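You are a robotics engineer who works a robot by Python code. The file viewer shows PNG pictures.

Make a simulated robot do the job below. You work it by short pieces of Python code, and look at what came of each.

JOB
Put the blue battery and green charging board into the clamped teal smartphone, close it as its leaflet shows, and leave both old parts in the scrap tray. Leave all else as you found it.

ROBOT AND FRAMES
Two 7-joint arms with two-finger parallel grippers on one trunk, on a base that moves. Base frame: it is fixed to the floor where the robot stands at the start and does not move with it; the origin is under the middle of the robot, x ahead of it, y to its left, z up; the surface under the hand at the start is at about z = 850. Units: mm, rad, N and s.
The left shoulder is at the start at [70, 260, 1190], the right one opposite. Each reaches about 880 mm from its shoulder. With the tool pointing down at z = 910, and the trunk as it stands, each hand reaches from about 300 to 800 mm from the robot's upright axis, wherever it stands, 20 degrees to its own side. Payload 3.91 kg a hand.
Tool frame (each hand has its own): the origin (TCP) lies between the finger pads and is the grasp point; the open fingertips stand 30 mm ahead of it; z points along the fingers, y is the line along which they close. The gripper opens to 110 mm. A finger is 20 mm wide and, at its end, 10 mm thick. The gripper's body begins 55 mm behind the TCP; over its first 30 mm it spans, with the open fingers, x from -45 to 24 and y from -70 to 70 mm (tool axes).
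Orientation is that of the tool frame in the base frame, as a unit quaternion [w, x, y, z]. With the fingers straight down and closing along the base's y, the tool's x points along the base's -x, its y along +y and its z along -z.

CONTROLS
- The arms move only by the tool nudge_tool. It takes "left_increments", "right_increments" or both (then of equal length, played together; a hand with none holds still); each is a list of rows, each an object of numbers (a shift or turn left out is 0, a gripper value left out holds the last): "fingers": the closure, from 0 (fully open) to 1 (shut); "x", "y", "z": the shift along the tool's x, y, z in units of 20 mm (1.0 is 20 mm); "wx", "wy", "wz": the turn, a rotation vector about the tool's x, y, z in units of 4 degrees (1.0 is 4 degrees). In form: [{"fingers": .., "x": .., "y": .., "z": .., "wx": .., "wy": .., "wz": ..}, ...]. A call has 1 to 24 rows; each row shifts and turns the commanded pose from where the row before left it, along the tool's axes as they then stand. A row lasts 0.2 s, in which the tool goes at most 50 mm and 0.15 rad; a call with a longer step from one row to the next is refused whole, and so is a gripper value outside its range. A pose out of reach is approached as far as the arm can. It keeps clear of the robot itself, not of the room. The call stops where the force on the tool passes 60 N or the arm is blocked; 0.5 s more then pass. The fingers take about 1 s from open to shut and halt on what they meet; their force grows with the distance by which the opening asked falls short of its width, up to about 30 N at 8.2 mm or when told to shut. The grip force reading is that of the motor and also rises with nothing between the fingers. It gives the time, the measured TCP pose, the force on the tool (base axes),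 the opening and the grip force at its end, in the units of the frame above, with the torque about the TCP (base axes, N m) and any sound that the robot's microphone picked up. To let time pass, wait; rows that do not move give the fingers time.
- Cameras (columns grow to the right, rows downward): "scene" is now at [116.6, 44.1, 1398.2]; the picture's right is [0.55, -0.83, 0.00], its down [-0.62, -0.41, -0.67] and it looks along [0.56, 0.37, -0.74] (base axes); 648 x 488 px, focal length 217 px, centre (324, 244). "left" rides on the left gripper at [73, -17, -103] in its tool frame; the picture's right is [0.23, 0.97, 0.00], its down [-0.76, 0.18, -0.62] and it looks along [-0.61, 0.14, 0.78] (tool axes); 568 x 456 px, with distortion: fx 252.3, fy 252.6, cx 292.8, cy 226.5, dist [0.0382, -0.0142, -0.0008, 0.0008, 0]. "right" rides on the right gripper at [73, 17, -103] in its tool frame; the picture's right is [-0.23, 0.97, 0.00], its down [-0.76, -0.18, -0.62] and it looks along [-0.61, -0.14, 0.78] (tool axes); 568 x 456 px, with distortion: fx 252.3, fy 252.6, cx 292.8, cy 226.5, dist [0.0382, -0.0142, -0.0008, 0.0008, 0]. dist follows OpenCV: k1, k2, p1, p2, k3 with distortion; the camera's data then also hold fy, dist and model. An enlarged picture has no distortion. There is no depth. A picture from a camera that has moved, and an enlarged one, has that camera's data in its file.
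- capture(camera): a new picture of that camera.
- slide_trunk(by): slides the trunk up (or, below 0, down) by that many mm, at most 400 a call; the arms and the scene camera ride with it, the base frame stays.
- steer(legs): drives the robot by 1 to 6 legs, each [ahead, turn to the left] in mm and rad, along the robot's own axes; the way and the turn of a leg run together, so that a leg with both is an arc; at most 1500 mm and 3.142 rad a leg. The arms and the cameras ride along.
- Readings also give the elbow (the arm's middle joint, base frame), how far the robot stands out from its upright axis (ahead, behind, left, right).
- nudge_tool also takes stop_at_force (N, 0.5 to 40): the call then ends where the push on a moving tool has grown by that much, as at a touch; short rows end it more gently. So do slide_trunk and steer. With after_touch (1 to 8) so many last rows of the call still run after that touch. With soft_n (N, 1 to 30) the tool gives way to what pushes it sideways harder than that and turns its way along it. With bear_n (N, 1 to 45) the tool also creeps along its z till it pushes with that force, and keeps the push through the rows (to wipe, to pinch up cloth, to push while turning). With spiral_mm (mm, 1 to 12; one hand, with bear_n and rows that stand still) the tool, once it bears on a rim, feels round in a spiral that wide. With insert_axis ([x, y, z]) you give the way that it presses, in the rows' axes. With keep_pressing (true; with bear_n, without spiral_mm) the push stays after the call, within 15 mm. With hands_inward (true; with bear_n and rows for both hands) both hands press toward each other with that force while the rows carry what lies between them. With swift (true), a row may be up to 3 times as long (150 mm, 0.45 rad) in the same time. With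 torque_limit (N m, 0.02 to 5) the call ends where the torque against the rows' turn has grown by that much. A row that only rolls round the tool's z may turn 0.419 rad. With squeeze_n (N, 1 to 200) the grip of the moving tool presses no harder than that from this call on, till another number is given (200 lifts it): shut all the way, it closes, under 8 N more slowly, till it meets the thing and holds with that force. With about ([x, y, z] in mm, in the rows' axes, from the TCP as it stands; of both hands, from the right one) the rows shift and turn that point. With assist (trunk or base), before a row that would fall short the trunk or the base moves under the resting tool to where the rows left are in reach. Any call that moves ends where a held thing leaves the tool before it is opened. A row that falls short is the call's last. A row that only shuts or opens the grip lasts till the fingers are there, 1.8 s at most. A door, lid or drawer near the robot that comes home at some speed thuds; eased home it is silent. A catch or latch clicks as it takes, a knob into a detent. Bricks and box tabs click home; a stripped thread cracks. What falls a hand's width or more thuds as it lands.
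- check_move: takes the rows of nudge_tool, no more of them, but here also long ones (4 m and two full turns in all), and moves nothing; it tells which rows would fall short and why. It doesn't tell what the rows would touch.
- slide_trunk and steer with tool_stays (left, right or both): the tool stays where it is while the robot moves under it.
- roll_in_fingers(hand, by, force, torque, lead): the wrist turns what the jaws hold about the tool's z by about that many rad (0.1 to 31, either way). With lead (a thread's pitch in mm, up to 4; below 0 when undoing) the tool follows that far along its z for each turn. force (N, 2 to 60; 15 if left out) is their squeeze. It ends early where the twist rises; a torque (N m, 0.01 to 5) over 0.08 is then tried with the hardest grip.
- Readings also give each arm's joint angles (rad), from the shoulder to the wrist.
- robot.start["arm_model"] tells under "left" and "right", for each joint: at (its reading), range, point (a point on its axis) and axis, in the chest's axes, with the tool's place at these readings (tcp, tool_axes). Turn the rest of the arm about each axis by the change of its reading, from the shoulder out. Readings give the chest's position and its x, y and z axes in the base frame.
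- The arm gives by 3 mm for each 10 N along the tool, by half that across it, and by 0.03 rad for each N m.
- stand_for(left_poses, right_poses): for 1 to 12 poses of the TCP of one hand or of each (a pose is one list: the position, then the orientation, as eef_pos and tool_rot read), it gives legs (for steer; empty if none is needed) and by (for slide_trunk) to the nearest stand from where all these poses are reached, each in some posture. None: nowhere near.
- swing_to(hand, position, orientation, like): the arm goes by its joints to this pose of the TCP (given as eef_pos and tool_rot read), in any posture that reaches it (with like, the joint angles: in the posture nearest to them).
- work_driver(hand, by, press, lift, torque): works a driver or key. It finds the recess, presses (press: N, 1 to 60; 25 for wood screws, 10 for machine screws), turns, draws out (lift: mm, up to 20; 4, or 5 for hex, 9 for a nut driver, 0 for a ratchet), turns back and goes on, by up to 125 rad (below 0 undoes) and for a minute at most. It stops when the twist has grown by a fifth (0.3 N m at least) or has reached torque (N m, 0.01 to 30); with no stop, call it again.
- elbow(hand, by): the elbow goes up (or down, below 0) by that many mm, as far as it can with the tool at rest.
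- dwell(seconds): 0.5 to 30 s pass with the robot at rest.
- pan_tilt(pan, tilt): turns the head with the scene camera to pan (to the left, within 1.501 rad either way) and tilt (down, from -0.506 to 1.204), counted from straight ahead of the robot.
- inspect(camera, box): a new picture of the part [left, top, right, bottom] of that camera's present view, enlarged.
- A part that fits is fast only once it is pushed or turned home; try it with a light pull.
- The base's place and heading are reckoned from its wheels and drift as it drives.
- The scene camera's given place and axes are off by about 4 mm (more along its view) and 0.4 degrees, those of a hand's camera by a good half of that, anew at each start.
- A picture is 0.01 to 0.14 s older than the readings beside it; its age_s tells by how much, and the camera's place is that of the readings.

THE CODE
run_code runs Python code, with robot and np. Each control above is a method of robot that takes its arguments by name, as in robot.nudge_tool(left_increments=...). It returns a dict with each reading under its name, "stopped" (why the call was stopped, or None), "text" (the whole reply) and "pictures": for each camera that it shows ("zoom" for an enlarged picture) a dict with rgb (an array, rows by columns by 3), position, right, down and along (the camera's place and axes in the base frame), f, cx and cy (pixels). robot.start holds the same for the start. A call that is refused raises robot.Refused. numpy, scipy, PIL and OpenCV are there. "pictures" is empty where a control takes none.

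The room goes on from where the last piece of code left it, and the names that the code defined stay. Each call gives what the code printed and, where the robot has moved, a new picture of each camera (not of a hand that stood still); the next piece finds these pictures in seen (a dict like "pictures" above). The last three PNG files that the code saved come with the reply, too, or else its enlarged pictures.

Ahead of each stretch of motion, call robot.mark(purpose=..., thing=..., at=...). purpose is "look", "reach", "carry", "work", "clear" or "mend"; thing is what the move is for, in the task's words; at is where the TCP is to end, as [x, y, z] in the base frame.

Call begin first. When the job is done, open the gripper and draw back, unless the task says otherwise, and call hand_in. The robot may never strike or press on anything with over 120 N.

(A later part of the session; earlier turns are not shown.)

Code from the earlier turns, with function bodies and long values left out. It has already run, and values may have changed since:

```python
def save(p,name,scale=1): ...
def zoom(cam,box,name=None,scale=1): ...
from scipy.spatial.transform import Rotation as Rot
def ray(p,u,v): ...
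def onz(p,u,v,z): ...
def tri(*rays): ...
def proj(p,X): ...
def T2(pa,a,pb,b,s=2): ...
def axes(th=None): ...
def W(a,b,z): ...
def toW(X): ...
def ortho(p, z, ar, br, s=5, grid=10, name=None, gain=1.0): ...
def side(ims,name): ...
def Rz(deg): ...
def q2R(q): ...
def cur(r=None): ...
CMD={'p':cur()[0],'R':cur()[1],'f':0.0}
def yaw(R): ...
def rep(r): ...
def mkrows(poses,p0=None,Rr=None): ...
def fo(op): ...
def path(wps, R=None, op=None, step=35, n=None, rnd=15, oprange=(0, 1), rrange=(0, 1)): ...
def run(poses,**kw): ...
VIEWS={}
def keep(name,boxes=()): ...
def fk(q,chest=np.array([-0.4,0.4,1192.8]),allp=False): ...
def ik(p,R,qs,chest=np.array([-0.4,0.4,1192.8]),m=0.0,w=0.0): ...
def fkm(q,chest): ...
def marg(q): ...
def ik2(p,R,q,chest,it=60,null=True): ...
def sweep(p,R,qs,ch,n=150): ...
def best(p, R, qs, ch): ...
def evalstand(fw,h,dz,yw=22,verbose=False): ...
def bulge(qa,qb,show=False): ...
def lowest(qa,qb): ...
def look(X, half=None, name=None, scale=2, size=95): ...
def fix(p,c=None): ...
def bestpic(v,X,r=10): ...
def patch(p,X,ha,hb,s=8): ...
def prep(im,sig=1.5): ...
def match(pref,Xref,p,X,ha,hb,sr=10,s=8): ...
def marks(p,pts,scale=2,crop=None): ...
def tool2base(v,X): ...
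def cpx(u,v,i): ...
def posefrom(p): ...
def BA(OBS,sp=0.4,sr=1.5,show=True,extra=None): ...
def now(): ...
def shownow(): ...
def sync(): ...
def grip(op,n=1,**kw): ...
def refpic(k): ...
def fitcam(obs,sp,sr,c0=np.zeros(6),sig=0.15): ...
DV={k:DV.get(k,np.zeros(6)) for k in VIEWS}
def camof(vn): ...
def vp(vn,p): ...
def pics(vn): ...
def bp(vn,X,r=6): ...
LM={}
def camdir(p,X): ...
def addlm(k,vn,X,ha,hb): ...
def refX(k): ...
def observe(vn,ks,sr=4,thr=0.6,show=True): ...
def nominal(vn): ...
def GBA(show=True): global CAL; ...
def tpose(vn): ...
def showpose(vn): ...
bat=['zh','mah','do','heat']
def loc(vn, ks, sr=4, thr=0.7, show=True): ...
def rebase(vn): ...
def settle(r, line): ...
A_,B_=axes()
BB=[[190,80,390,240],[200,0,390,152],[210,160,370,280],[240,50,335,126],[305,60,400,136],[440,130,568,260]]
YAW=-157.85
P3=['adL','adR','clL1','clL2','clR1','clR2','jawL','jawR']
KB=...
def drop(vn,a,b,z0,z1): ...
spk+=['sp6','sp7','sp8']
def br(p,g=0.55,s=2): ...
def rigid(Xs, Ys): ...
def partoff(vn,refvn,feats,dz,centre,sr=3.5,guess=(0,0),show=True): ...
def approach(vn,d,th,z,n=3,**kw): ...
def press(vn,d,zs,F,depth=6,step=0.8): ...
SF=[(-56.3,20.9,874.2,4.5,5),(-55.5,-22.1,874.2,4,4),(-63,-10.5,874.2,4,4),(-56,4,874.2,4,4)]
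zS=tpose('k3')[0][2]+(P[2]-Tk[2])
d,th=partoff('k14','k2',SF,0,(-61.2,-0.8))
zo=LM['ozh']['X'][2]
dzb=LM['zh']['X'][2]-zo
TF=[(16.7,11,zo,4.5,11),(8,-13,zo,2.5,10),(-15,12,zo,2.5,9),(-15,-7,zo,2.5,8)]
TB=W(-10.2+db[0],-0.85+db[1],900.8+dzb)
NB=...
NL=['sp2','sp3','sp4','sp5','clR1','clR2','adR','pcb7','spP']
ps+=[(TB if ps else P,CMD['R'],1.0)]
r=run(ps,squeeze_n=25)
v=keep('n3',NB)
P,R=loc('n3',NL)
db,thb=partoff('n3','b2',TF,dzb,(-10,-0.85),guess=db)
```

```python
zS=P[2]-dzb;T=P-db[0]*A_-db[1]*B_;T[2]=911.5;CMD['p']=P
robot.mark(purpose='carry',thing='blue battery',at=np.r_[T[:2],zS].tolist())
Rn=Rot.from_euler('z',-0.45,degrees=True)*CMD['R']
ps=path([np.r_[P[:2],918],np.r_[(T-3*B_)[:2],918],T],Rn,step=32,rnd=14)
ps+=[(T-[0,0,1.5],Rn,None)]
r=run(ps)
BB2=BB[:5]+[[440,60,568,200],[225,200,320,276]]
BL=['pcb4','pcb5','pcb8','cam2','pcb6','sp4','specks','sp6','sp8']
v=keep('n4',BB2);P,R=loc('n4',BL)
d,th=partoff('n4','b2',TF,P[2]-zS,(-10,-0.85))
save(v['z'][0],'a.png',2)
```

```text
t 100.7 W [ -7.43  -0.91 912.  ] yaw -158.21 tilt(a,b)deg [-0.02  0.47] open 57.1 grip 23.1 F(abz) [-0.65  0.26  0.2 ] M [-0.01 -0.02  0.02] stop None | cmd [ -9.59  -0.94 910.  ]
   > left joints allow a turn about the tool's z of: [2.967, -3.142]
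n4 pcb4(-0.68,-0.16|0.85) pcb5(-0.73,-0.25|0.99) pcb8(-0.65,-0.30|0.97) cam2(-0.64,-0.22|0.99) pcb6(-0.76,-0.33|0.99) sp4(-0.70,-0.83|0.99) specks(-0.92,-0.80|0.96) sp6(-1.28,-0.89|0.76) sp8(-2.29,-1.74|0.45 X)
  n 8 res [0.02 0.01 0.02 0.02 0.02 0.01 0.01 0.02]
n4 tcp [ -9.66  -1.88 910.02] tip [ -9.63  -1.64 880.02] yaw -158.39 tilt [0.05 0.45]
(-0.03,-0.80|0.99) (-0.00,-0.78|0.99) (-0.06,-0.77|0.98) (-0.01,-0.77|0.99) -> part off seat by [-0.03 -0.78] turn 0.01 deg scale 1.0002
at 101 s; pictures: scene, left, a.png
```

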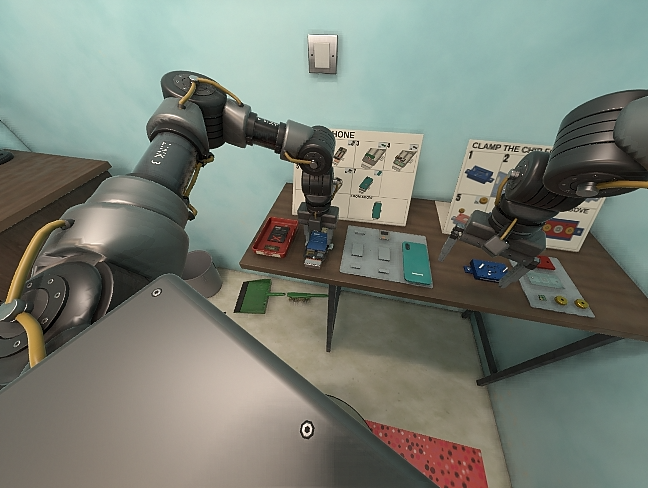

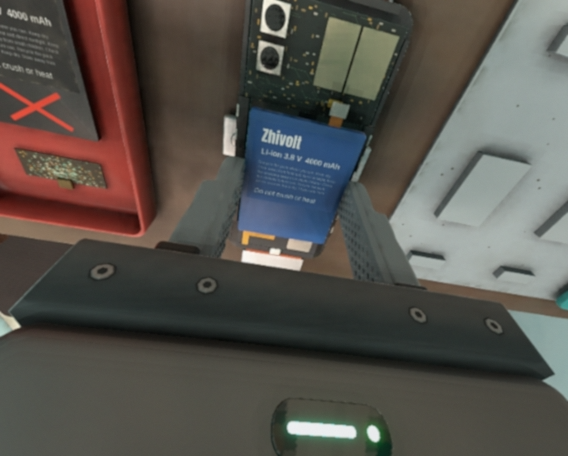

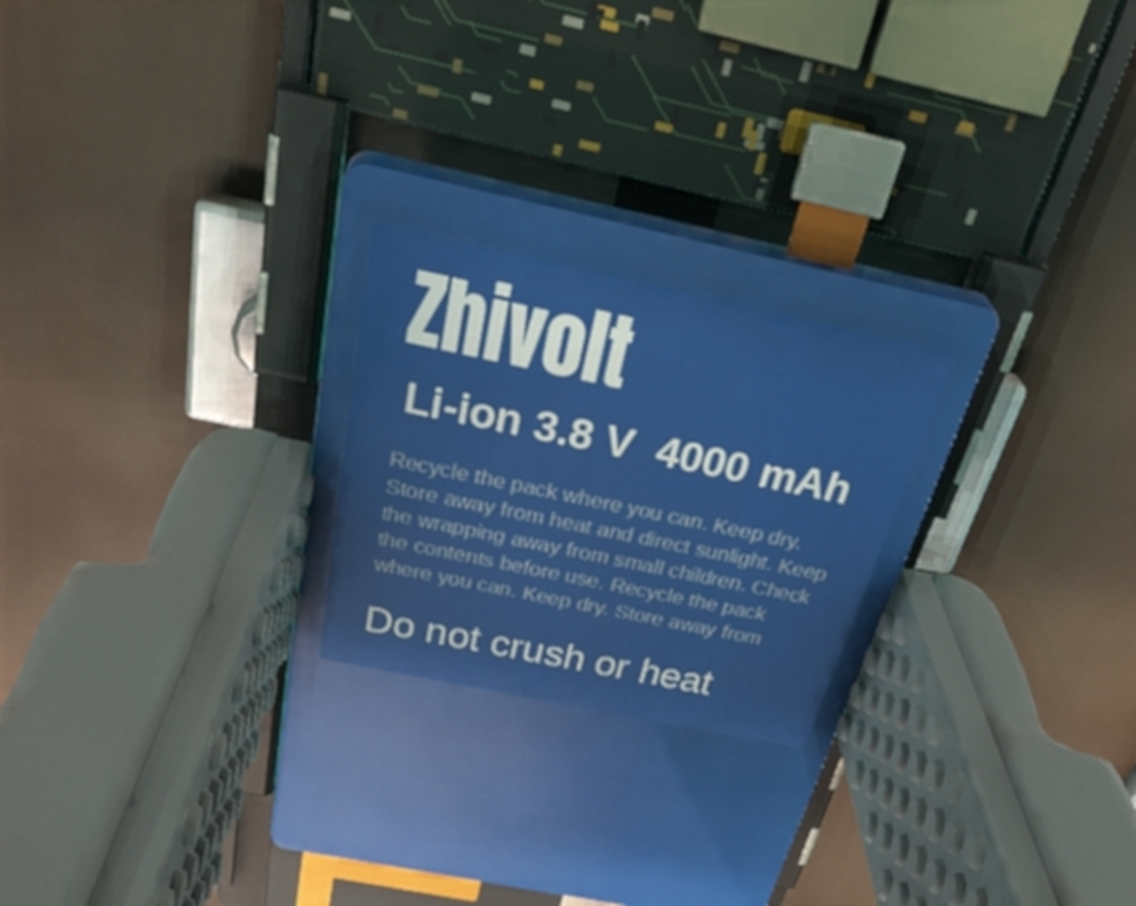

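```python
r=approach('n4',d*0.65,0,zS+4.0,stop_at_force=3)
v=keep('n5',BB2);P,R=loc('n5',BL)
d,th=partoff('n5','b2',TF,P[2]-zS,(-10,-0.85))
```

```text
t 101.7 W [ -9.72  -0.96 905.8 ] yaw -158.21 tilt(a,b)deg [-0.02  0.47] open 57.1 grip 23.7 F(abz) [ 1.08  0.53 -1.2 ] M [-0.    0.04 -0.01] stop None | cmd [ -9.64  -1.37 904.62]
   > left joints allow a turn about the tool's z of: [2.967, -3.142]
n5 pcb4(0.52,-0.60|0.82) pcb5(0.50,-0.61|0.99) pcb8(0.51,-0.61|0.97) cam2(0.52,-0.62|0.99) pcb6(0.51,-0.62|0.98) sp4(0.55,-0.67|0.99) specks(0.52,-0.70|0.96) sp6(0.30,-0.98|0.79) sp8(-2.39,-3.78|0.40 X)
  n 8 res [0.02 0.01 0.01 0.02 0.   0.02 0.06 0.07]
n5 tcp [ -9.82  -0.83 905.24] tip [ -9.74  -0.61 875.24] yaw -158.37 tilt [0.16 0.41]
(-0.17,0.24|0.99) (-0.14,0.24|0.99) (-0.17,0.25|0.99) (-0.12,0.26|1.00) -> part off seat by [-0.15  0.24] turn 0.02 deg scale 0.9997
at 102 s; pictures: scene, left, 631_zoom.png, 632_zoom.png, 633_zoom.png
```

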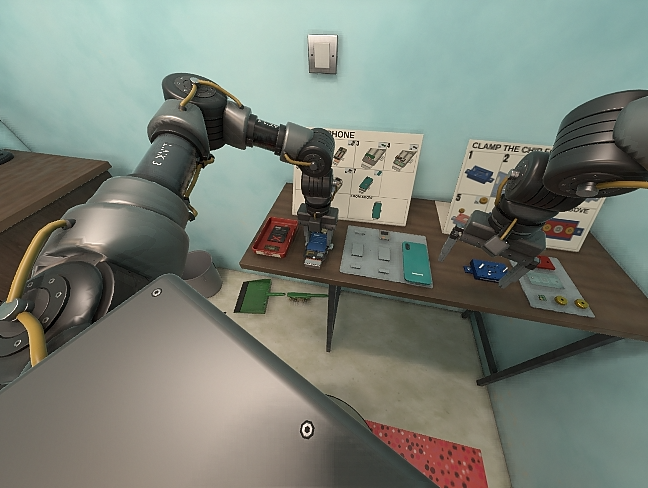

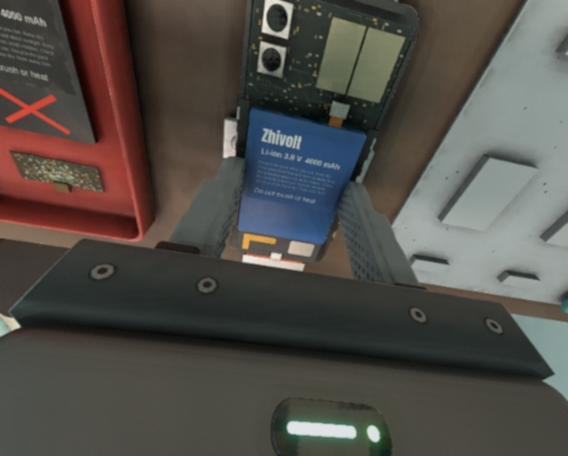

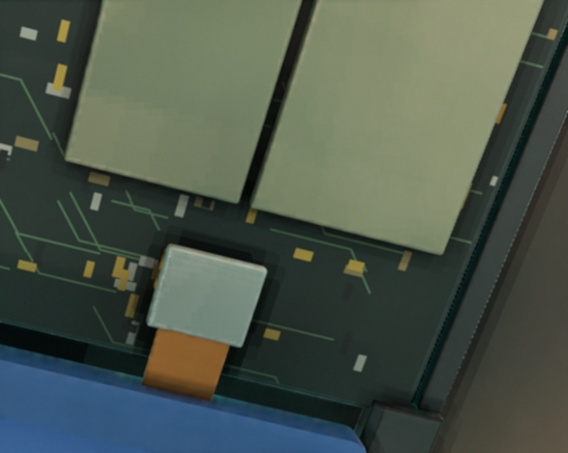

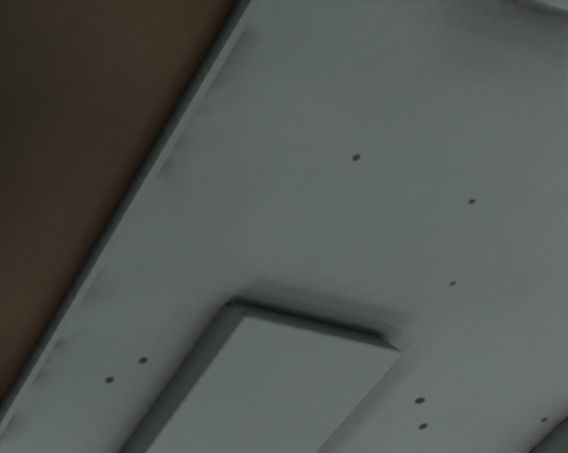

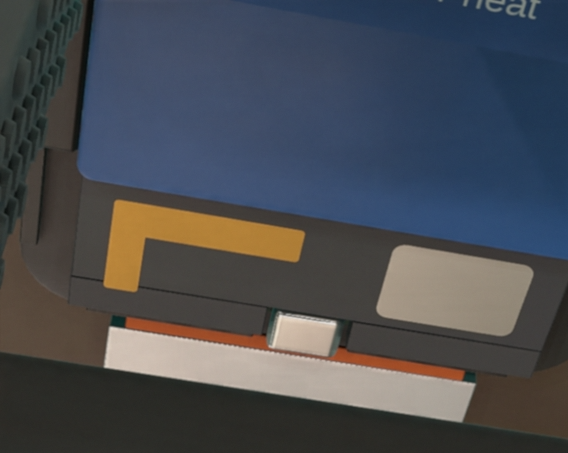

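```python
robot.mark(purpose='work',thing='blue battery',at=np.r_[CMD['p'][:2],zS].tolist())
r=press('n5',d*0.7,zS,12,depth=7,step=1.0)
v=keep('n6',BB2);P,R=loc('n6',BL+['spL','spP'])
d,th=partoff('n6','b2',TF,0,(-10,-0.85))
save(v['z'][0],'a.png',2);zoom('scene',[296,222,344,262],'b.png',2)
```

```text
t 104.4 W [ -7.85   0.44 900.9 ] yaw -158.32 tilt(a,b)deg [0.04 0.22] open 57.1 grip 23.2 F(abz) [0.13 0.06 0.5 ] M [-0.12 -0.02 -0.04] stop stopped in row 11 (left hand): the force on the tool changed by as much as was asked; the commanded pose now lies on the row's line, as far along as the tool got | cmd [ -7.85   0.44 900.9 ]
   > left joints allow a turn about the tool's z of: [2.967, -3.142]
   > heard: snap
   > stopped in row 11 (left hand): the force on the tool changed by as much as was asked; the commanded pose now lies on the row's line, as far along as the tool got
n6 pcb4(-0.61,-0.32|0.84) pcb5(-0.61,-0.29|1.00) pcb8(-0.62,-0.28|0.97) cam2(-0.62,-0.31|0.99) pcb6(-0.59,-0.28|0.99) sp4(-0.51,-0.06|0.99) specks(-0.46,-0.13|0.96) sp6(-0.51,-0.30|0.77) sp8(-0.95,3.14|0.48 X) spL(-0.47,-0.39|1.00) spP(-0.44,-0.35|0.99)
  n 10 res [0.01 0.01 0.01 0.01 0.02 0.02 0.04 0.05 0.01 0.02]
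n6 tcp [ -9.67  -1.   900.61] tip [ -9.61  -0.86 870.61] yaw -158.39 tilt [0.12 0.27]
(0.01,-0.01|1.00) (-0.01,-0.00|1.00) (-0.01,0.02|1.00) (-0.02,0.02|0.99) -> part off seat by [-0.01  0.01] turn -0.05 deg scale 1.0004
at 104 s; pictures: scene, left, a.png, b.png
```

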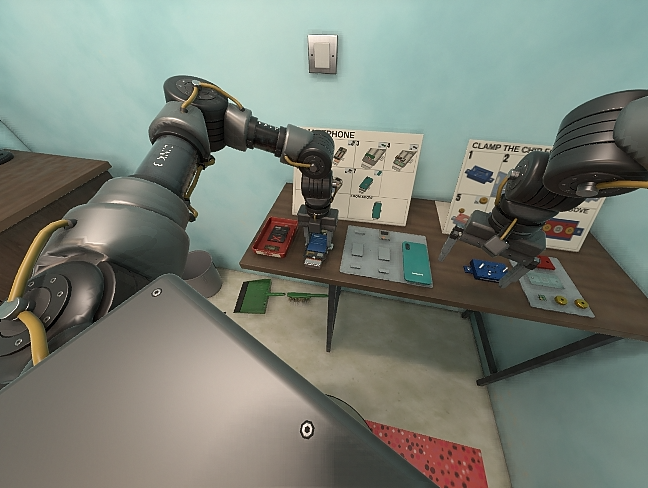

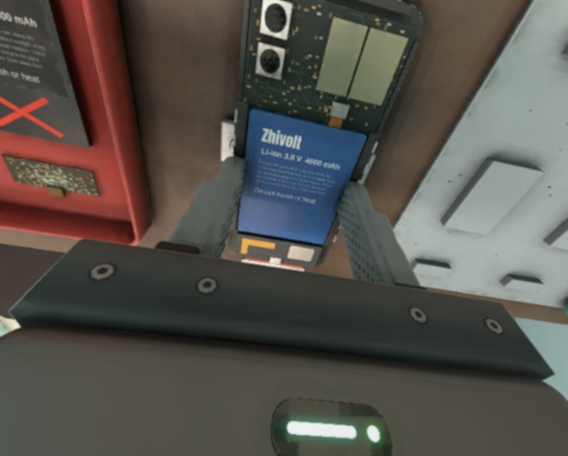

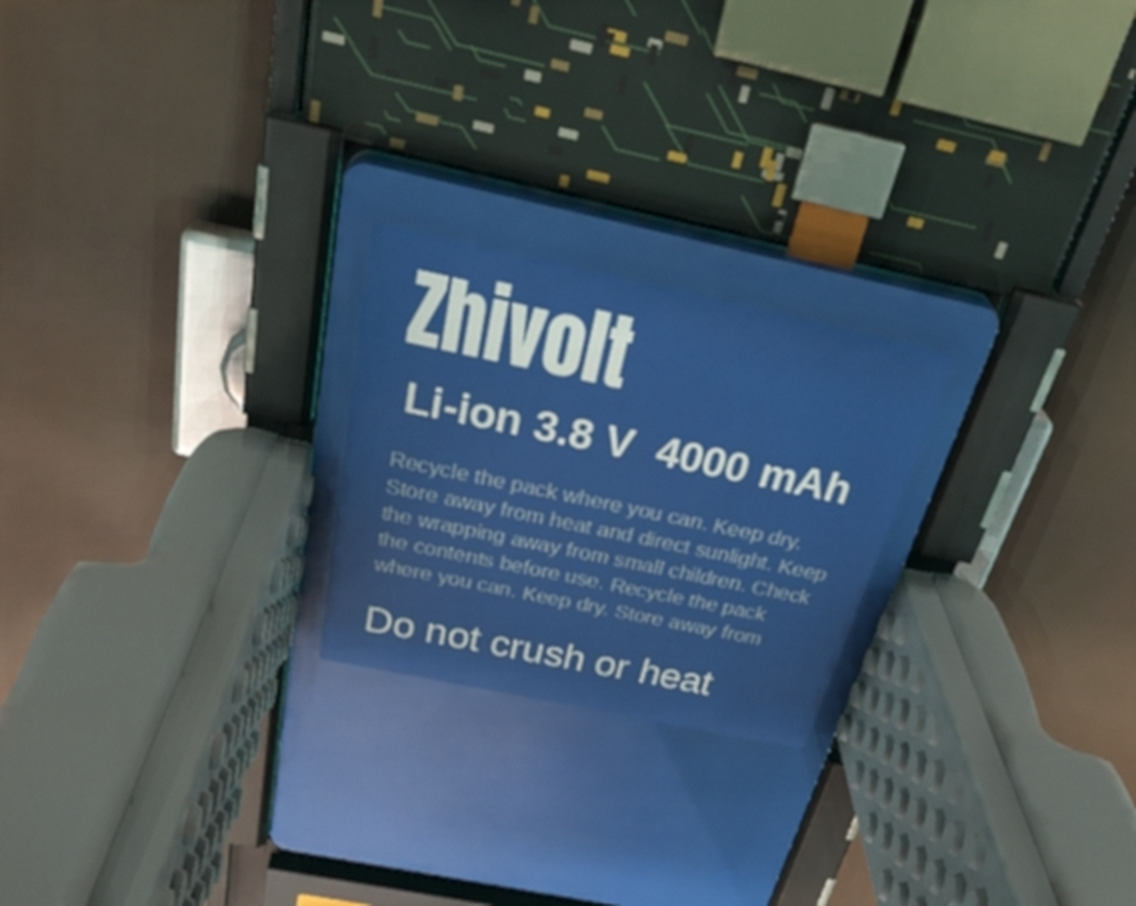

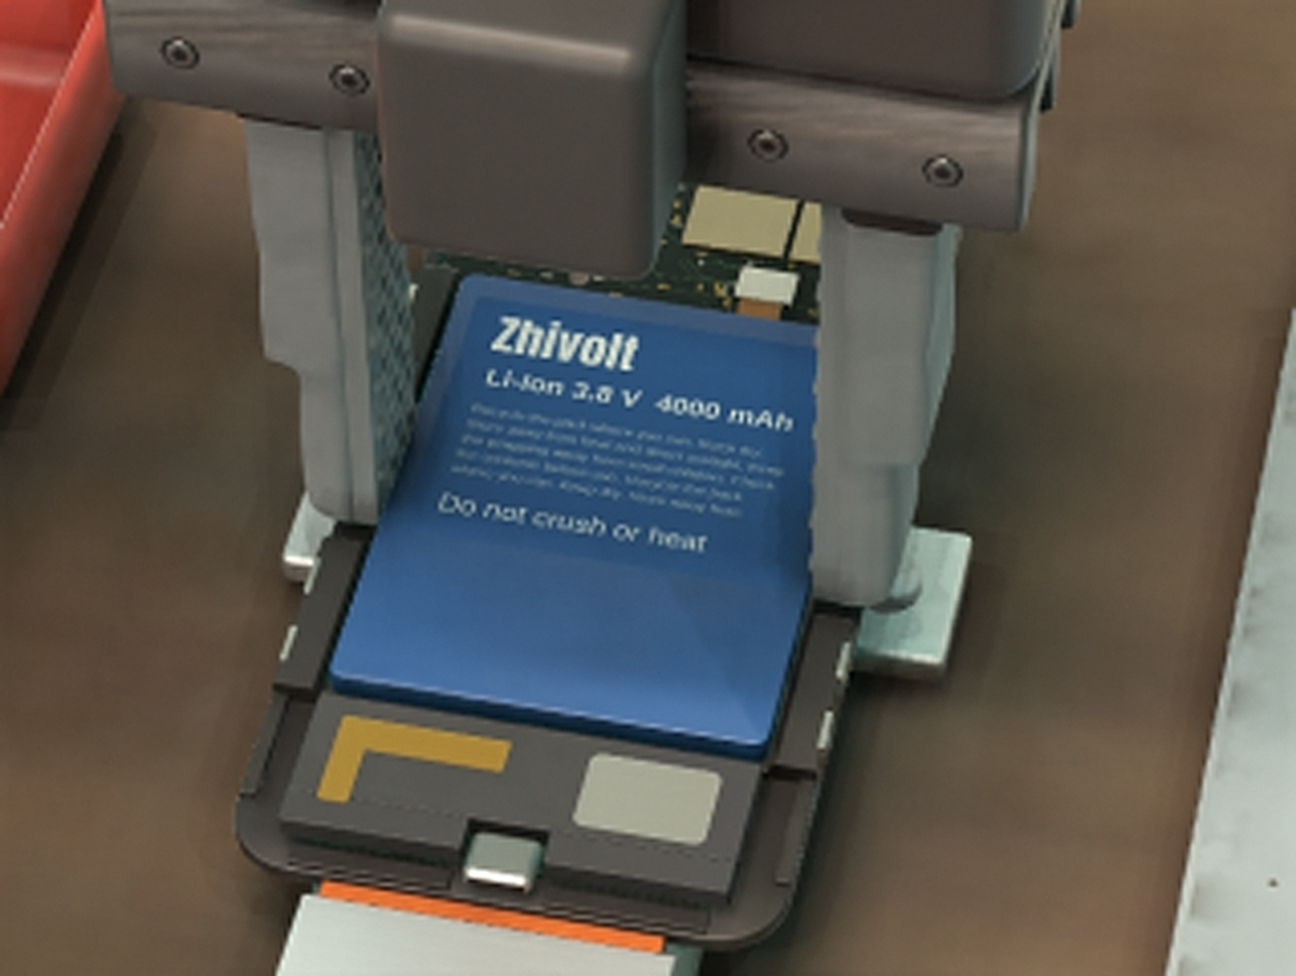

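```python
CMD['p']=tpose('n6')[0]
robot.mark(purpose='clear',thing='blue battery',at=(CMD['p']+[0,0,18]).tolist())
r=grip(66)
v=keep('n7',BB2);P,R=loc('n7',BL+['spL','spP']);partoff('n7','b2',TF,0,(-10,-0.85))
Ts=tpose('s10')[0];print(toW(Ts),toW(tpose('s6')[0]))
robot.mark(purpose='reach',thing='shield over the battery plug',at=Ts.tolist())
ps=path([CMD['p']+[0,0,19],np.r_[(Ts+6*B_-3*A_)[:2],919],np.r_[Ts[:2],904]],Rz(YAW),op=45,step=40,rnd=14,oprange=(0.3,0.9))
ps+=[(np.r_[Ts[:2],902],Rz(YAW),None)]
r=run(ps,squeeze_n=200)
SB=[[200,60,390,212],[30,90,190,230],[100,170,240,270],[340,130,480,250],[255,130,350,206],[90,130,185,206]]
v=keep('t1',SB);SL=['sp1','sp2','sp3','sp4','sp5','sp9'];P,R=loc('t1',SL)
zh_=LM['sh_or']['X'][2]
HF=[(34.3,-12.7,zh_,4,5.5),(62.4,-4.1,zh_,4,4),(48.4,-26.2,zh_,4,4),(62.4,-26.2,zh_,4,4),(48.4,-4.1,zh_,4,4)]
dzs=Ts[2]-tpose('s6')[0][2]
ds,ths=partoff('t1','s5',HF,dzs,(48.5,-15.2),guess=(33.6,-196))
```

```text
t 104.9 W [ -7.59   0.55 900.6 ] yaw -158.32 tilt(a,b)deg [0.04 0.22] open 65.9 grip 0.0 F(abz) [-0.19 -0.46 -0.4 ] M [ 0.01 -0.01 -0.02] stop None | cmd [ -9.67  -1.   900.61]
   > left joints allow a turn about the tool's z of: [2.967, -3.142]
n7 pcb4(-0.65,-0.30|0.82) pcb5(-0.65,-0.27|1.00) pcb8(-0.67,-0.26|0.97) cam2(-0.67,-0.29|0.98) pcb6(-0.63,-0.25|1.00) sp4(-0.56,-0.01|0.99) specks(-0.49,-0.07|0.96) sp6(-0.53,-0.33|0.72) sp8(4.00,2.73|0.40 X) spL(-0.47,-0.36|1.00) spP(-0.43,-0.29|0.99)
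  n 10 res [0.01 0.02 0.02 0.01 0.02 0.02 0.05 0.07 0.02 0.02]
n7 tcp [ -9.39  -0.97 900.4 ] tip [ -9.33  -0.83 870.4 ] yaw -158.40 tilt [0.13 0.27]
(0.00,-0.01|1.00) (-0.02,-0.01|0.99) (-0.02,0.02|0.99) (-0.03,0.02|0.99) -> part off seat by [-0.02  0.01] turn -0.06 deg scale 1.0004
[  81.68 -211.62  889.64] [ 47.95 -15.4  901.11]
t 107.3 W [  82.06 -210.05  901.8 ] yaw -158.21 tilt(a,b)deg [0.02 0.11] open 46.0 grip 0.1 F(abz) [-0.41  0.06  0.3 ] M [-0.04  0.02  0.  ] stop None | cmd [  81.68 -211.62  902.  ]
   > left joints allow a turn about the tool's z of: [2.967, -3.491]
t1 sp1(0.36,0.41|0.86) sp2(0.22,0.36|0.98) sp3(0.23,0.40|0.91) sp4(0.15,0.52|1.00) sp5(-3.00,0.10|0.49 X) sp9(0.25,0.19|0.94)
  n 5 res [0.04 0.02 0.01 0.04 0.  ]
t1 tcp [  80.44 -210.64  900.71] tip [  80.46 -210.59  870.71] yaw -158.10 tilt [0.03 0.1 ]
(33.22,-196.27|0.99) (33.23,-196.21|0.99) (33.23,-196.34|1.00) (33.26,-196.33|0.99) (33.21,-196.25|0.99) -> part off seat by [  33.23 -196.28] turn 0.05 deg scale 1.0029
at 107 s; pictures: scene, left, 661_zoom.png, 662_zoom.png, 663_zoom.png
```

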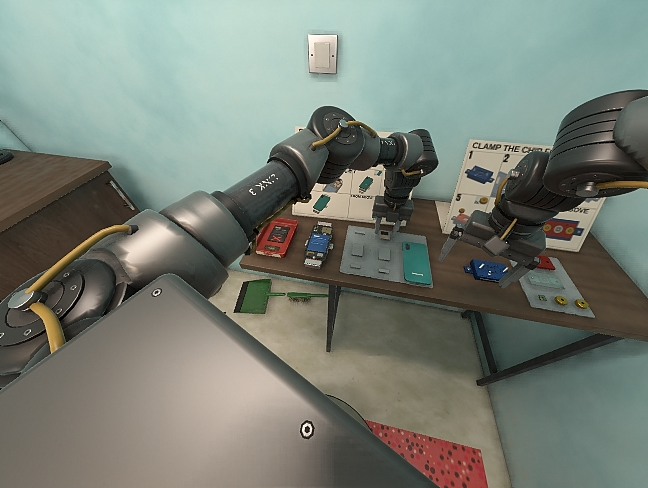

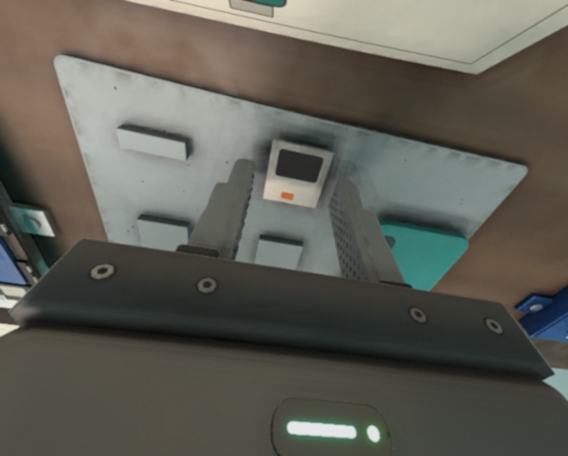

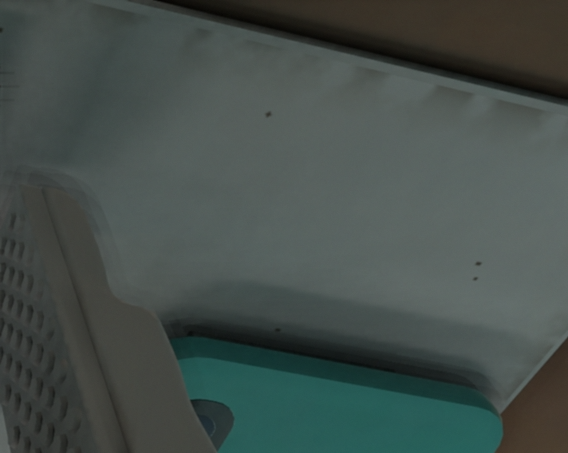

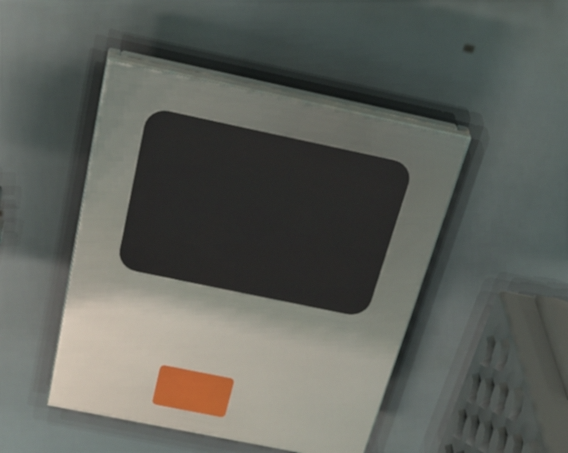

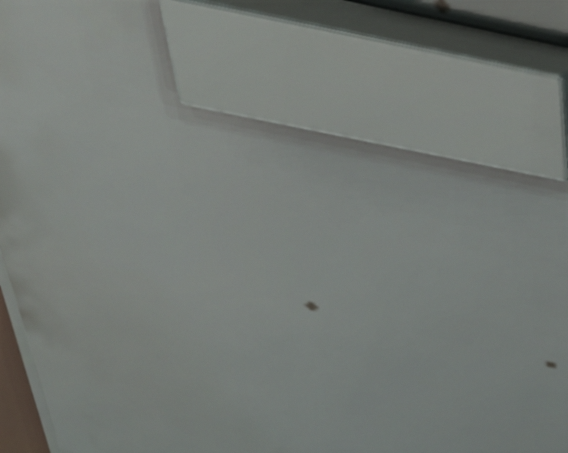

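```python
dzs=-11.15
TS=W(81.7,-211.55,890.6)
CMD['p']=0.5*(CMD['p']+P)
ps=[(np.r_[TS[:2],z],CMD['R'],f) for z,f in ((897,fo(41.5)),(893,None),(TS[2]-0.2,None))]
r=run(ps,stop_at_force=3);settle(r,ps[-1])
v=keep('t2',SB);P,R=loc('t2',SL)
CMD['p']=P
ps=([(TS,CMD['R'],None)] if np.linalg.norm(P-TS)>0.6 else [])
ps+=[(TS if ps else P,CMD['R'],1.0)]
r=run(ps)
v=keep('t3',SB);P,R=loc('t3',SL)
ds,ths=partoff('t3','s5',HF,dzs,(48.5,-15.2),guess=(33.6,-196))
print('tool at seat',toW(P)-np.r_[ds,dzs])
```

```text
t 108.2 W [  83.   -211.73  891.8 ] yaw -158.21 tilt(a,b)deg [0.02 0.11] open 41.9 grip 0.0 F(abz) [-0.26 -0.65 -1.  ] M [ 0.03  0.01 -0.01] stop None | cmd [  81.7  -211.55  890.4 ]
   > left joints allow a turn about the tool's z of: [2.967, -3.665]
t2 sp1(-0.73,0.48|0.99) sp2(-0.94,0.30|0.94) sp3(-0.89,0.55|0.47 X) sp4(-0.96,0.58|0.99) sp5(0.17,1.09|0.37 X) sp9(-0.84,0.04|0.91)
  n 4 res [0.02 0.03 0.02 0.  ]
t2 tcp [  82.5  -211.86  890.59] tip [  82.52 -211.82  860.59] yaw -158.12 tilt [0.05 0.09]
t 109.4 W [  82.76 -210.44  892.6 ] yaw -158.21 tilt(a,b)deg [0.02 0.11] open 34.1 grip 29.2 F(abz) [-0.24  0.74 -0.2 ] M [ 0.02 -0.01 -0.01] stop None | cmd [  81.7  -211.55  890.6 ]
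   > left joints allow a turn about the tool's z of: [2.967, -3.665]
t3 sp1(0.54,1.44|0.97) sp2(0.54,1.52|0.94) sp3(0.59,1.48|0.91) sp4(0.57,1.56|0.98) sp5(1.24,-1.74|0.38 X) sp9(0.54,1.59|0.95)
  n 5 res [0.03 0.02 0.02 0.04 0.02]
t3 tcp [  82.07 -211.33  890.06] tip [  82.06 -211.27  860.06] yaw -158.15 tilt [-0.01  0.1 ]
(34.37,-195.90|0.94) (34.45,-195.90|0.98) (34.45,-195.90|1.00) (34.48,-195.91|0.99) (34.46,-195.90|0.99) -> part off seat by [  34.44 -195.9 ] turn 0.01 deg scale 1.0017
tool at seat [ 47.63 -15.43 901.21]
at 109 s; pictures: scene, left, 678_zoom.png, 679_zoom.png, 680_zoom.png
```

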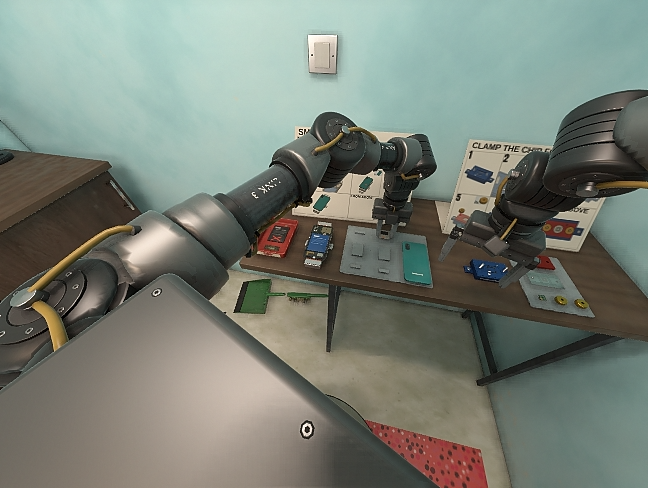

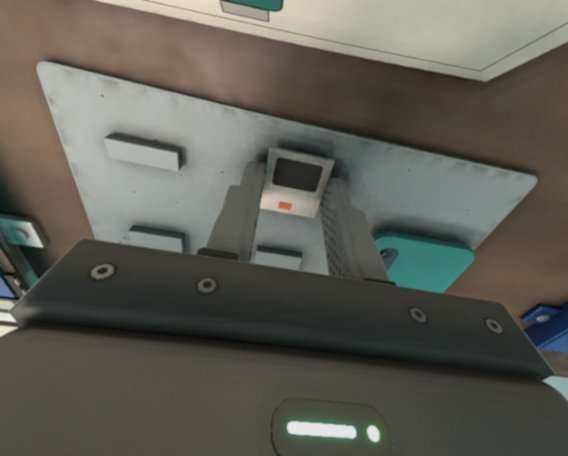

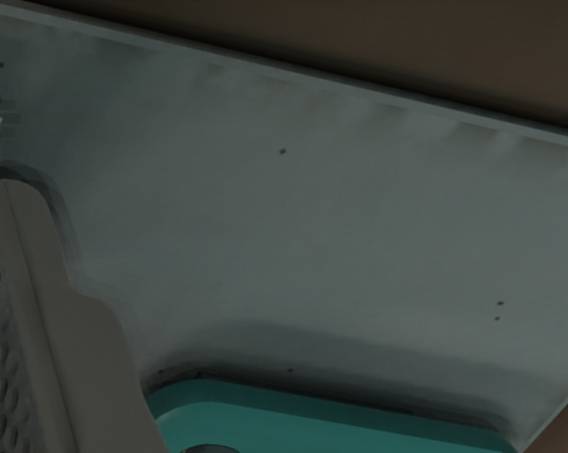

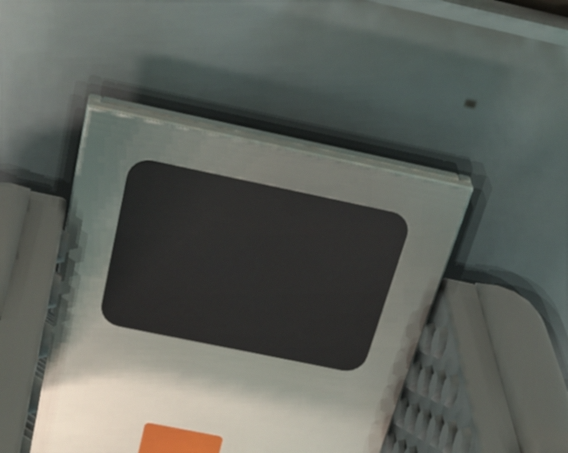

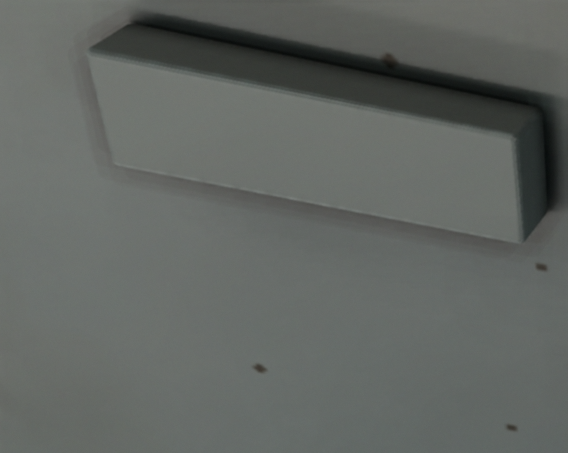

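```python
zS=P[2]-dzs-0.15;T=P-ds[0]*A_-ds[1]*B_;T[2]=911;CMD['p']=P
robot.mark(purpose='carry',thing='shield over the battery plug',at=np.r_[T[:2],zS].tolist())
ps=path([np.r_[P[:2],918],np.r_[(T-3*B_)[:2],918],T],step=38,rnd=14)
ps+=[(T-[0,0,1.5],CMD['R'],None)]
r=run(ps)
HB=[[180,90,370,242],[200,100,295,176],[255,130,350,206],[390,170,485,246],[430,70,568,190]]
HL=['cam1','pcb1','pcb2','pcb3','cam2','sp1','sp2','sp3','sp4','sp5']
v=keep('t4',HB);P,R=loc('t4',HL)
d,th=partoff('t4','s5',HF,P[2]-zS,(48.5,-15.2))
r=approach('t4',d*0.7,th if abs(th)>0.3 else 0,zS+3.4,stop_at_force=3)
v=keep('t5',HB);P,R=loc('t5',HL)
d,th=partoff('t5','s5',HF,P[2]-zS,(48.5,-15.2))
save(v['z'][0],'a.png',2)
```

```text
t 111.6 W [ 48.63 -14.08 909.9 ] yaw -158.21 tilt(a,b)deg [0.02 0.11] open 34.1 grip 29.3 F(abz) [-1.17 -0.5  -0.4 ] M [ 0.04  0.   -0.01] stop None | cmd [ 47.63 -15.43 909.5 ]
   > left joints allow a turn about the tool's z of: [2.793, -3.316]
t4 cam1(0.58,0.45|0.99) pcb1(0.57,0.47|0.98) pcb2(0.60,0.43|0.99) pcb3(0.57,0.47|0.99) cam2(0.55,0.43|0.95) sp1(0.65,0.39|0.87) sp2(0.65,0.18|0.99) sp3(0.62,0.25|0.92) sp4(0.60,0.36|1.00) sp5(0.66,0.10|0.99)
  n 10 res [0.01 0.01 0.03 0.01 0.03 0.03 0.02 0.01 0.03 0.04]
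t4 tcp [ 47.62 -15.18 909.78] tip [ 47.6  -15.15 879.78] yaw -158.14 tilt [-0.04  0.06]
(0.09,0.26|0.99) (0.09,0.20|0.99) (0.10,0.25|1.00) (0.09,0.25|0.99) (0.10,0.23|0.99) -> part off seat by [0.09 0.24] turn -0.03 deg scale 0.9992
t 112.6 W [ 48.85 -15.67 905.9 ] yaw -158.21 tilt(a,b)deg [0.02 0.11] open 34.1 grip 29.4 F(abz) [-0.91  0.15  0.  ] M [-0.01  0.    0.01] stop None | cmd [ 47.56 -15.35 904.46]
   > left joints allow a turn about the tool's z of: [2.793, -3.316]
t5 cam1(1.13,-0.32|0.99) pcb1(1.12,-0.28|0.99) pcb2(1.14,-0.33|0.99) pcb3(1.12,-0.30|0.99) cam2(1.13,-0.33|0.96) sp1(1.08,-0.01|0.86) sp2(1.17,0.02|1.00) sp3(1.16,-0.01|0.91) sp4(1.17,-0.03|0.99) sp5(1.17,0.02|0.99)
  n 10 res [0.01 0.01 0.01 0.01 0.03 0.02 0.01 0.01 0.02 0.01]
t5 tcp [ 47.6  -16.29 904.38] tip [ 47.56 -16.27 874.38] yaw -158.14 tilt [-0.07  0.04]
(0.06,-0.85|0.99) (0.06,-0.91|0.99) (0.07,-0.85|0.99) (0.05,-0.87|0.99) (0.07,-0.87|0.99) -> part off seat by [ 0.06 -0.87] turn -0.05 deg scale 0.9993
at 113 s; pictures: scene, left, a.png
```

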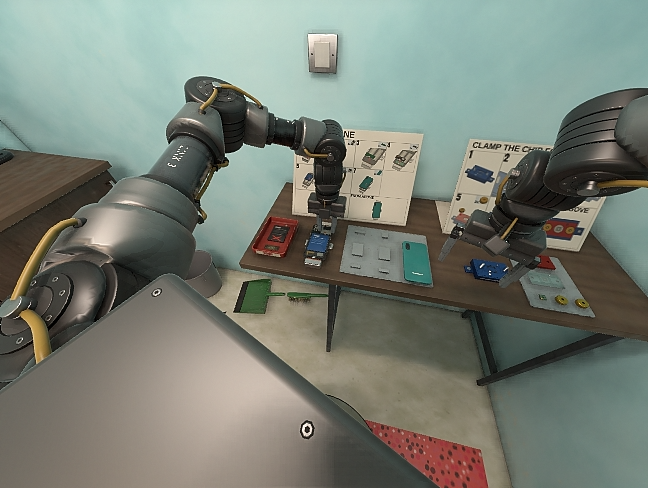

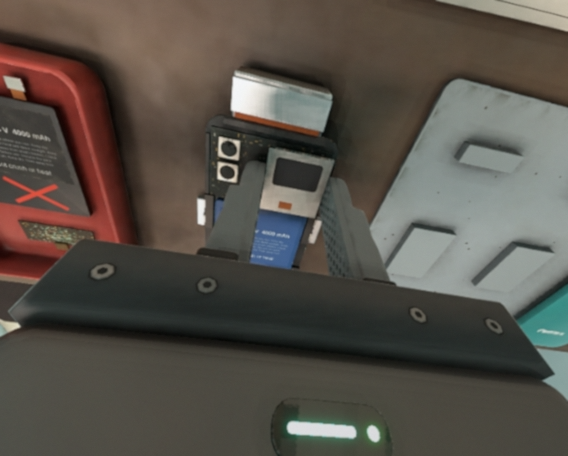

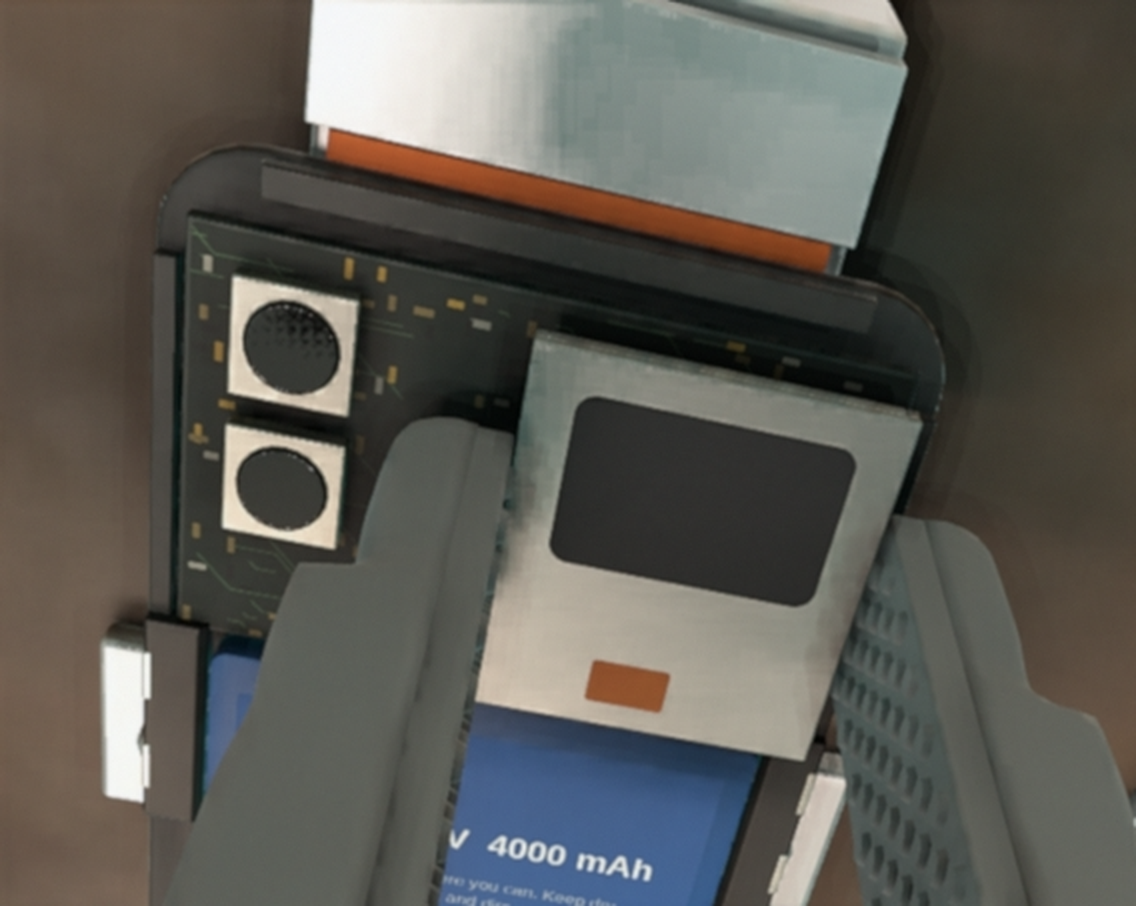

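```python
r=approach('t5',d*0.8,0,zS+2.1,n=2,stop_at_force=3)
v=keep('t6',HB);P,R=loc('t6',HL,show=False)
d,th=partoff('t6','s5',HF,P[2]-zS,(48.5,-15.2))
if np.abs(d).max()<0.5:
    robot.mark(purpose='work',thing='shield over the battery plug',at=np.r_[CMD['p'][:2],zS].tolist())
    r=press('t6',d*0.7,zS,14,depth=8,step=1.0)
    v=keep('t7',HB);P,R=loc('t7',HL,show=False)
    d,th=partoff('t7','s5',HF,0,(48.5,-15.2))
save(v['z'][0],'a.png',2)
```

```text
t 113.3 W [ 47.62 -15.5  904.4 ] yaw -158.21 tilt(a,b)deg [0.02 0.11] open 34.1 grip 30.0 F(abz) [ 0.28  0.96 -0.2 ] M [0.02 0.   0.01] stop None | cmd [ 47.55 -15.6  903.16]
   > left joints allow a turn about the tool's z of: [2.793, -3.316]
  n 10 res [0.01 0.01 0.01 0.01 0.02 0.   0.01 0.01 0.03 0.01]
t6 tcp [ 47.68 -15.46 902.86] tip [ 47.67 -15.43 872.86] yaw -158.16 tilt [-0.02  0.06]
(0.17,-0.01|1.00) (0.18,-0.07|0.99) (0.17,-0.01|1.00) (0.16,-0.04|0.99) (0.16,-0.07|0.99) -> part off seat by [ 0.17 -0.04] turn -0.05 deg scale 0.9991
t 115.8 W [ 49.58 -14.67 901.8 ] yaw -158.21 tilt(a,b)deg [ 0.11 -0.02] open 34.1 grip 30.2 F(abz) [0.32 1.6  3.4 ] M [-0.12  0.    0.04] stop stopped in row 9 (left hand): the force on the tool changed by as much as was asked; the commanded pose now lies on the row's line, as far along as the tool got | cmd [ 49.58 -14.67 901.8 ]
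   > left joints allow a turn about the tool's z of: [2.793, -3.316]
   > heard: snap
   > stopped in row 9 (left hand): the force on the tool changed by as much as was asked; the commanded pose now lies on the row's line, as far along as the tool got
  n 10 res [0.   0.01 0.04 0.   0.04 0.02 0.01 0.01 0.02 0.01]
t7 tcp [ 47.53 -15.36 901.14] tip [ 47.55 -15.38 871.14] yaw -158.12 tilt [ 0.04 -0.04]
(0.02,0.03|1.00) (0.01,-0.01|1.00) (0.01,0.02|1.00) (-0.01,0.00|1.00) (0.02,-0.00|0.99) -> part off seat by [0.01 0.01] turn -0.05 deg scale 0.9994
at 116 s; pictures: scene, left, a.png
```

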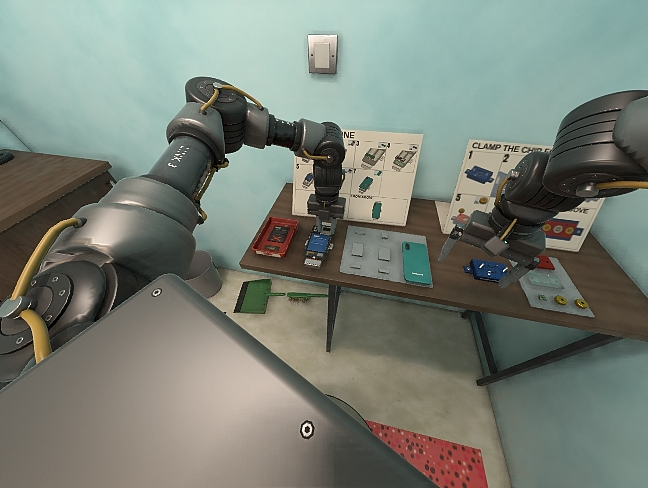

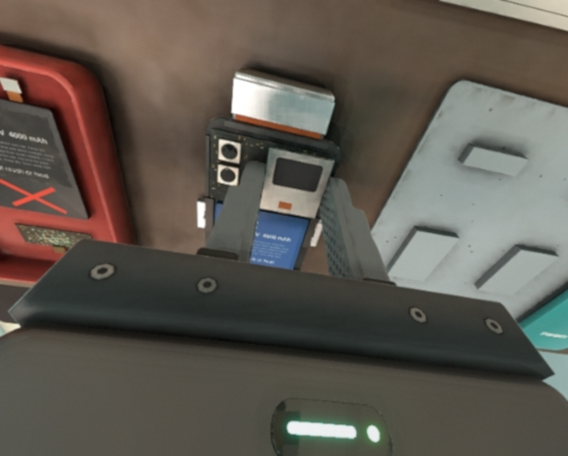

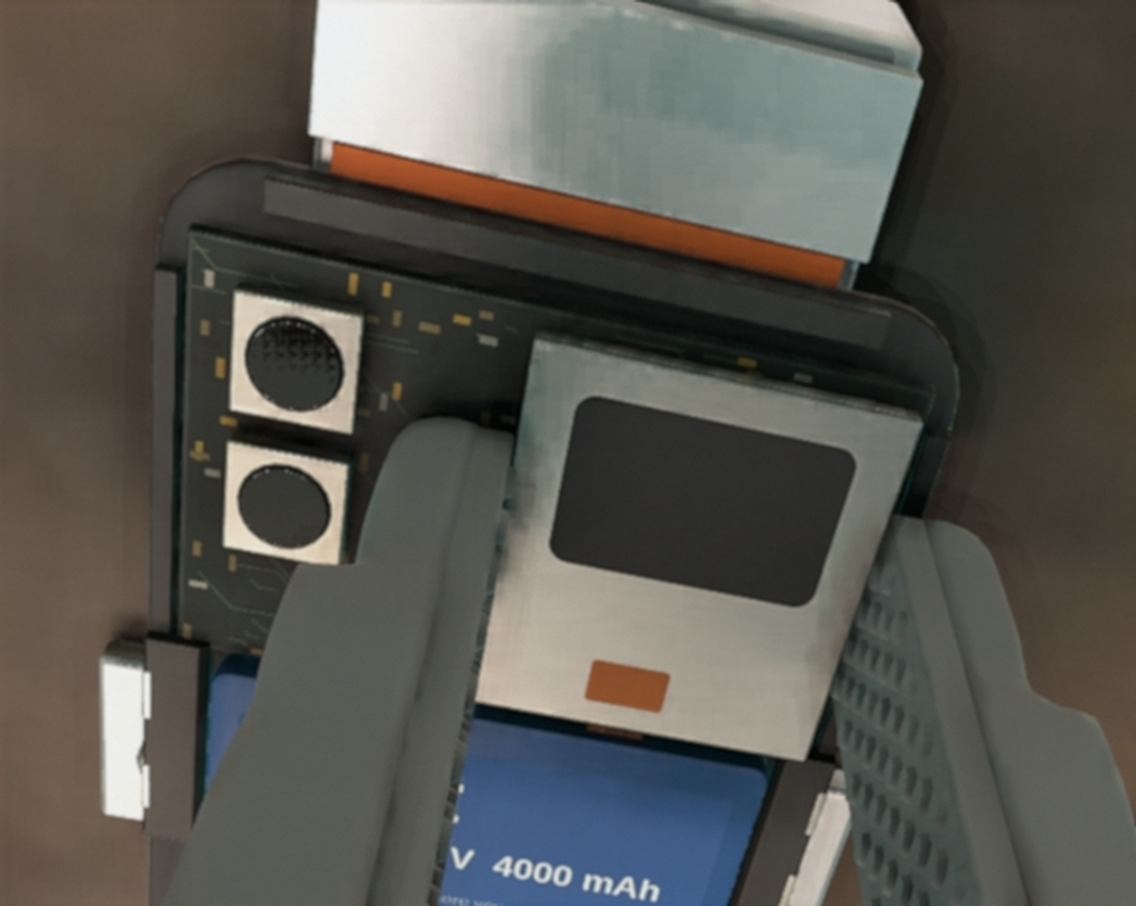

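```python
CMD['p']=tpose('t7')[0]
robot.mark(purpose='clear',thing='shield over the battery plug',at=(CMD['p']+[0,0,18]).tolist())
r=grip(40)
TC=W(-13.7,-309,891.2)
robot.mark(purpose='reach',thing='back cover of the smartphone',at=TC.tolist())
ps=path([CMD['p']+[0,0,21],np.r_[(TC+6*B_+1*A_)[:2],922],np.r_[TC[:2],908]],Rz(YAW),op=88,step=44,rnd=14,oprange=(0.25,0.8))
ps+=[(np.r_[TC[:2],906],Rz(YAW),None)]
print(robot.check_move(left_increments=mkrows(ps))['text'])
r=run(ps)
CB=[[230,200,325,276],[225,20,330,110],[200,0,430,184],[200,120,390,272],[60,40,200,175]]
v=keep('c1',CB)
DV['c1']=np.zeros(6);showpose('c1');showpose('cover_grip')
zc=LM['Pe']['X'][2]
CF=[(-49.9,8,zc,4,7),(-49.9,-8.5,zc,4,7),(53,22.5,zc+0.3,16,8)]
ims=[ortho(vp('h3',VIEWS['h3']['z'][0]),zc,(10,85),(-45,45),s=8,grid=5),ortho(vp('cover_grip',VIEWS['cover_grip']['full']),zc,(10,85),(-45,45),s=8,grid=5)]
side(ims,'a.png')
partoff('c1','cover_grip',CF,891.2-900.8,(0,-0.6),guess=(-14,-308))
zoom('scene',[285,215,357,275],'b.png',2)
```

```text
t 116.6 W [ 48.97 -14.86 901.7 ] yaw -158.21 tilt(a,b)deg [0. 0.] open 40.1 grip 0.1 F(abz) [-0.54  0.54  2.8 ] M [-0.03 -0.02 -0.05] stop None | cmd [ 47.53 -15.36 901.14]
   > left joints allow a turn about the tool's z of: [2.793, -3.316]
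every row is in reach
t 119.2 W [ -13.53 -309.38  903.7 ] yaw -157.99 tilt(a,b)deg [0.13 0.09] open 88.4 grip 0.1 F(abz) [ 0.63 -0.58 -0.2 ] M [-0.02  0.01 -0.01] stop None | cmd [ -13.7 -309.   906. ]
   > left joints allow a turn about the tool's z of: [1.047, -3.142]
c1 tcp [ -15.25 -309.74  903.9 ] tip [ -15.24 -309.7   873.9 ] yaw -158.00 tilt [0.03 0.07]
cover_grip tcp [  0.42  -0.8  900.74] tip [  0.47  -0.87 870.74] yaw -158.09 tilt [ 0.09 -0.13]
(-16.64,-308.45|0.99) (-16.58,-308.51|0.99) (-16.29,-307.70|0.75) -> part off seat by [ -16.45 -308.12] turn 0.37 deg scale 1.0045
at 119 s; pictures: scene, left, a.png, b.png
```

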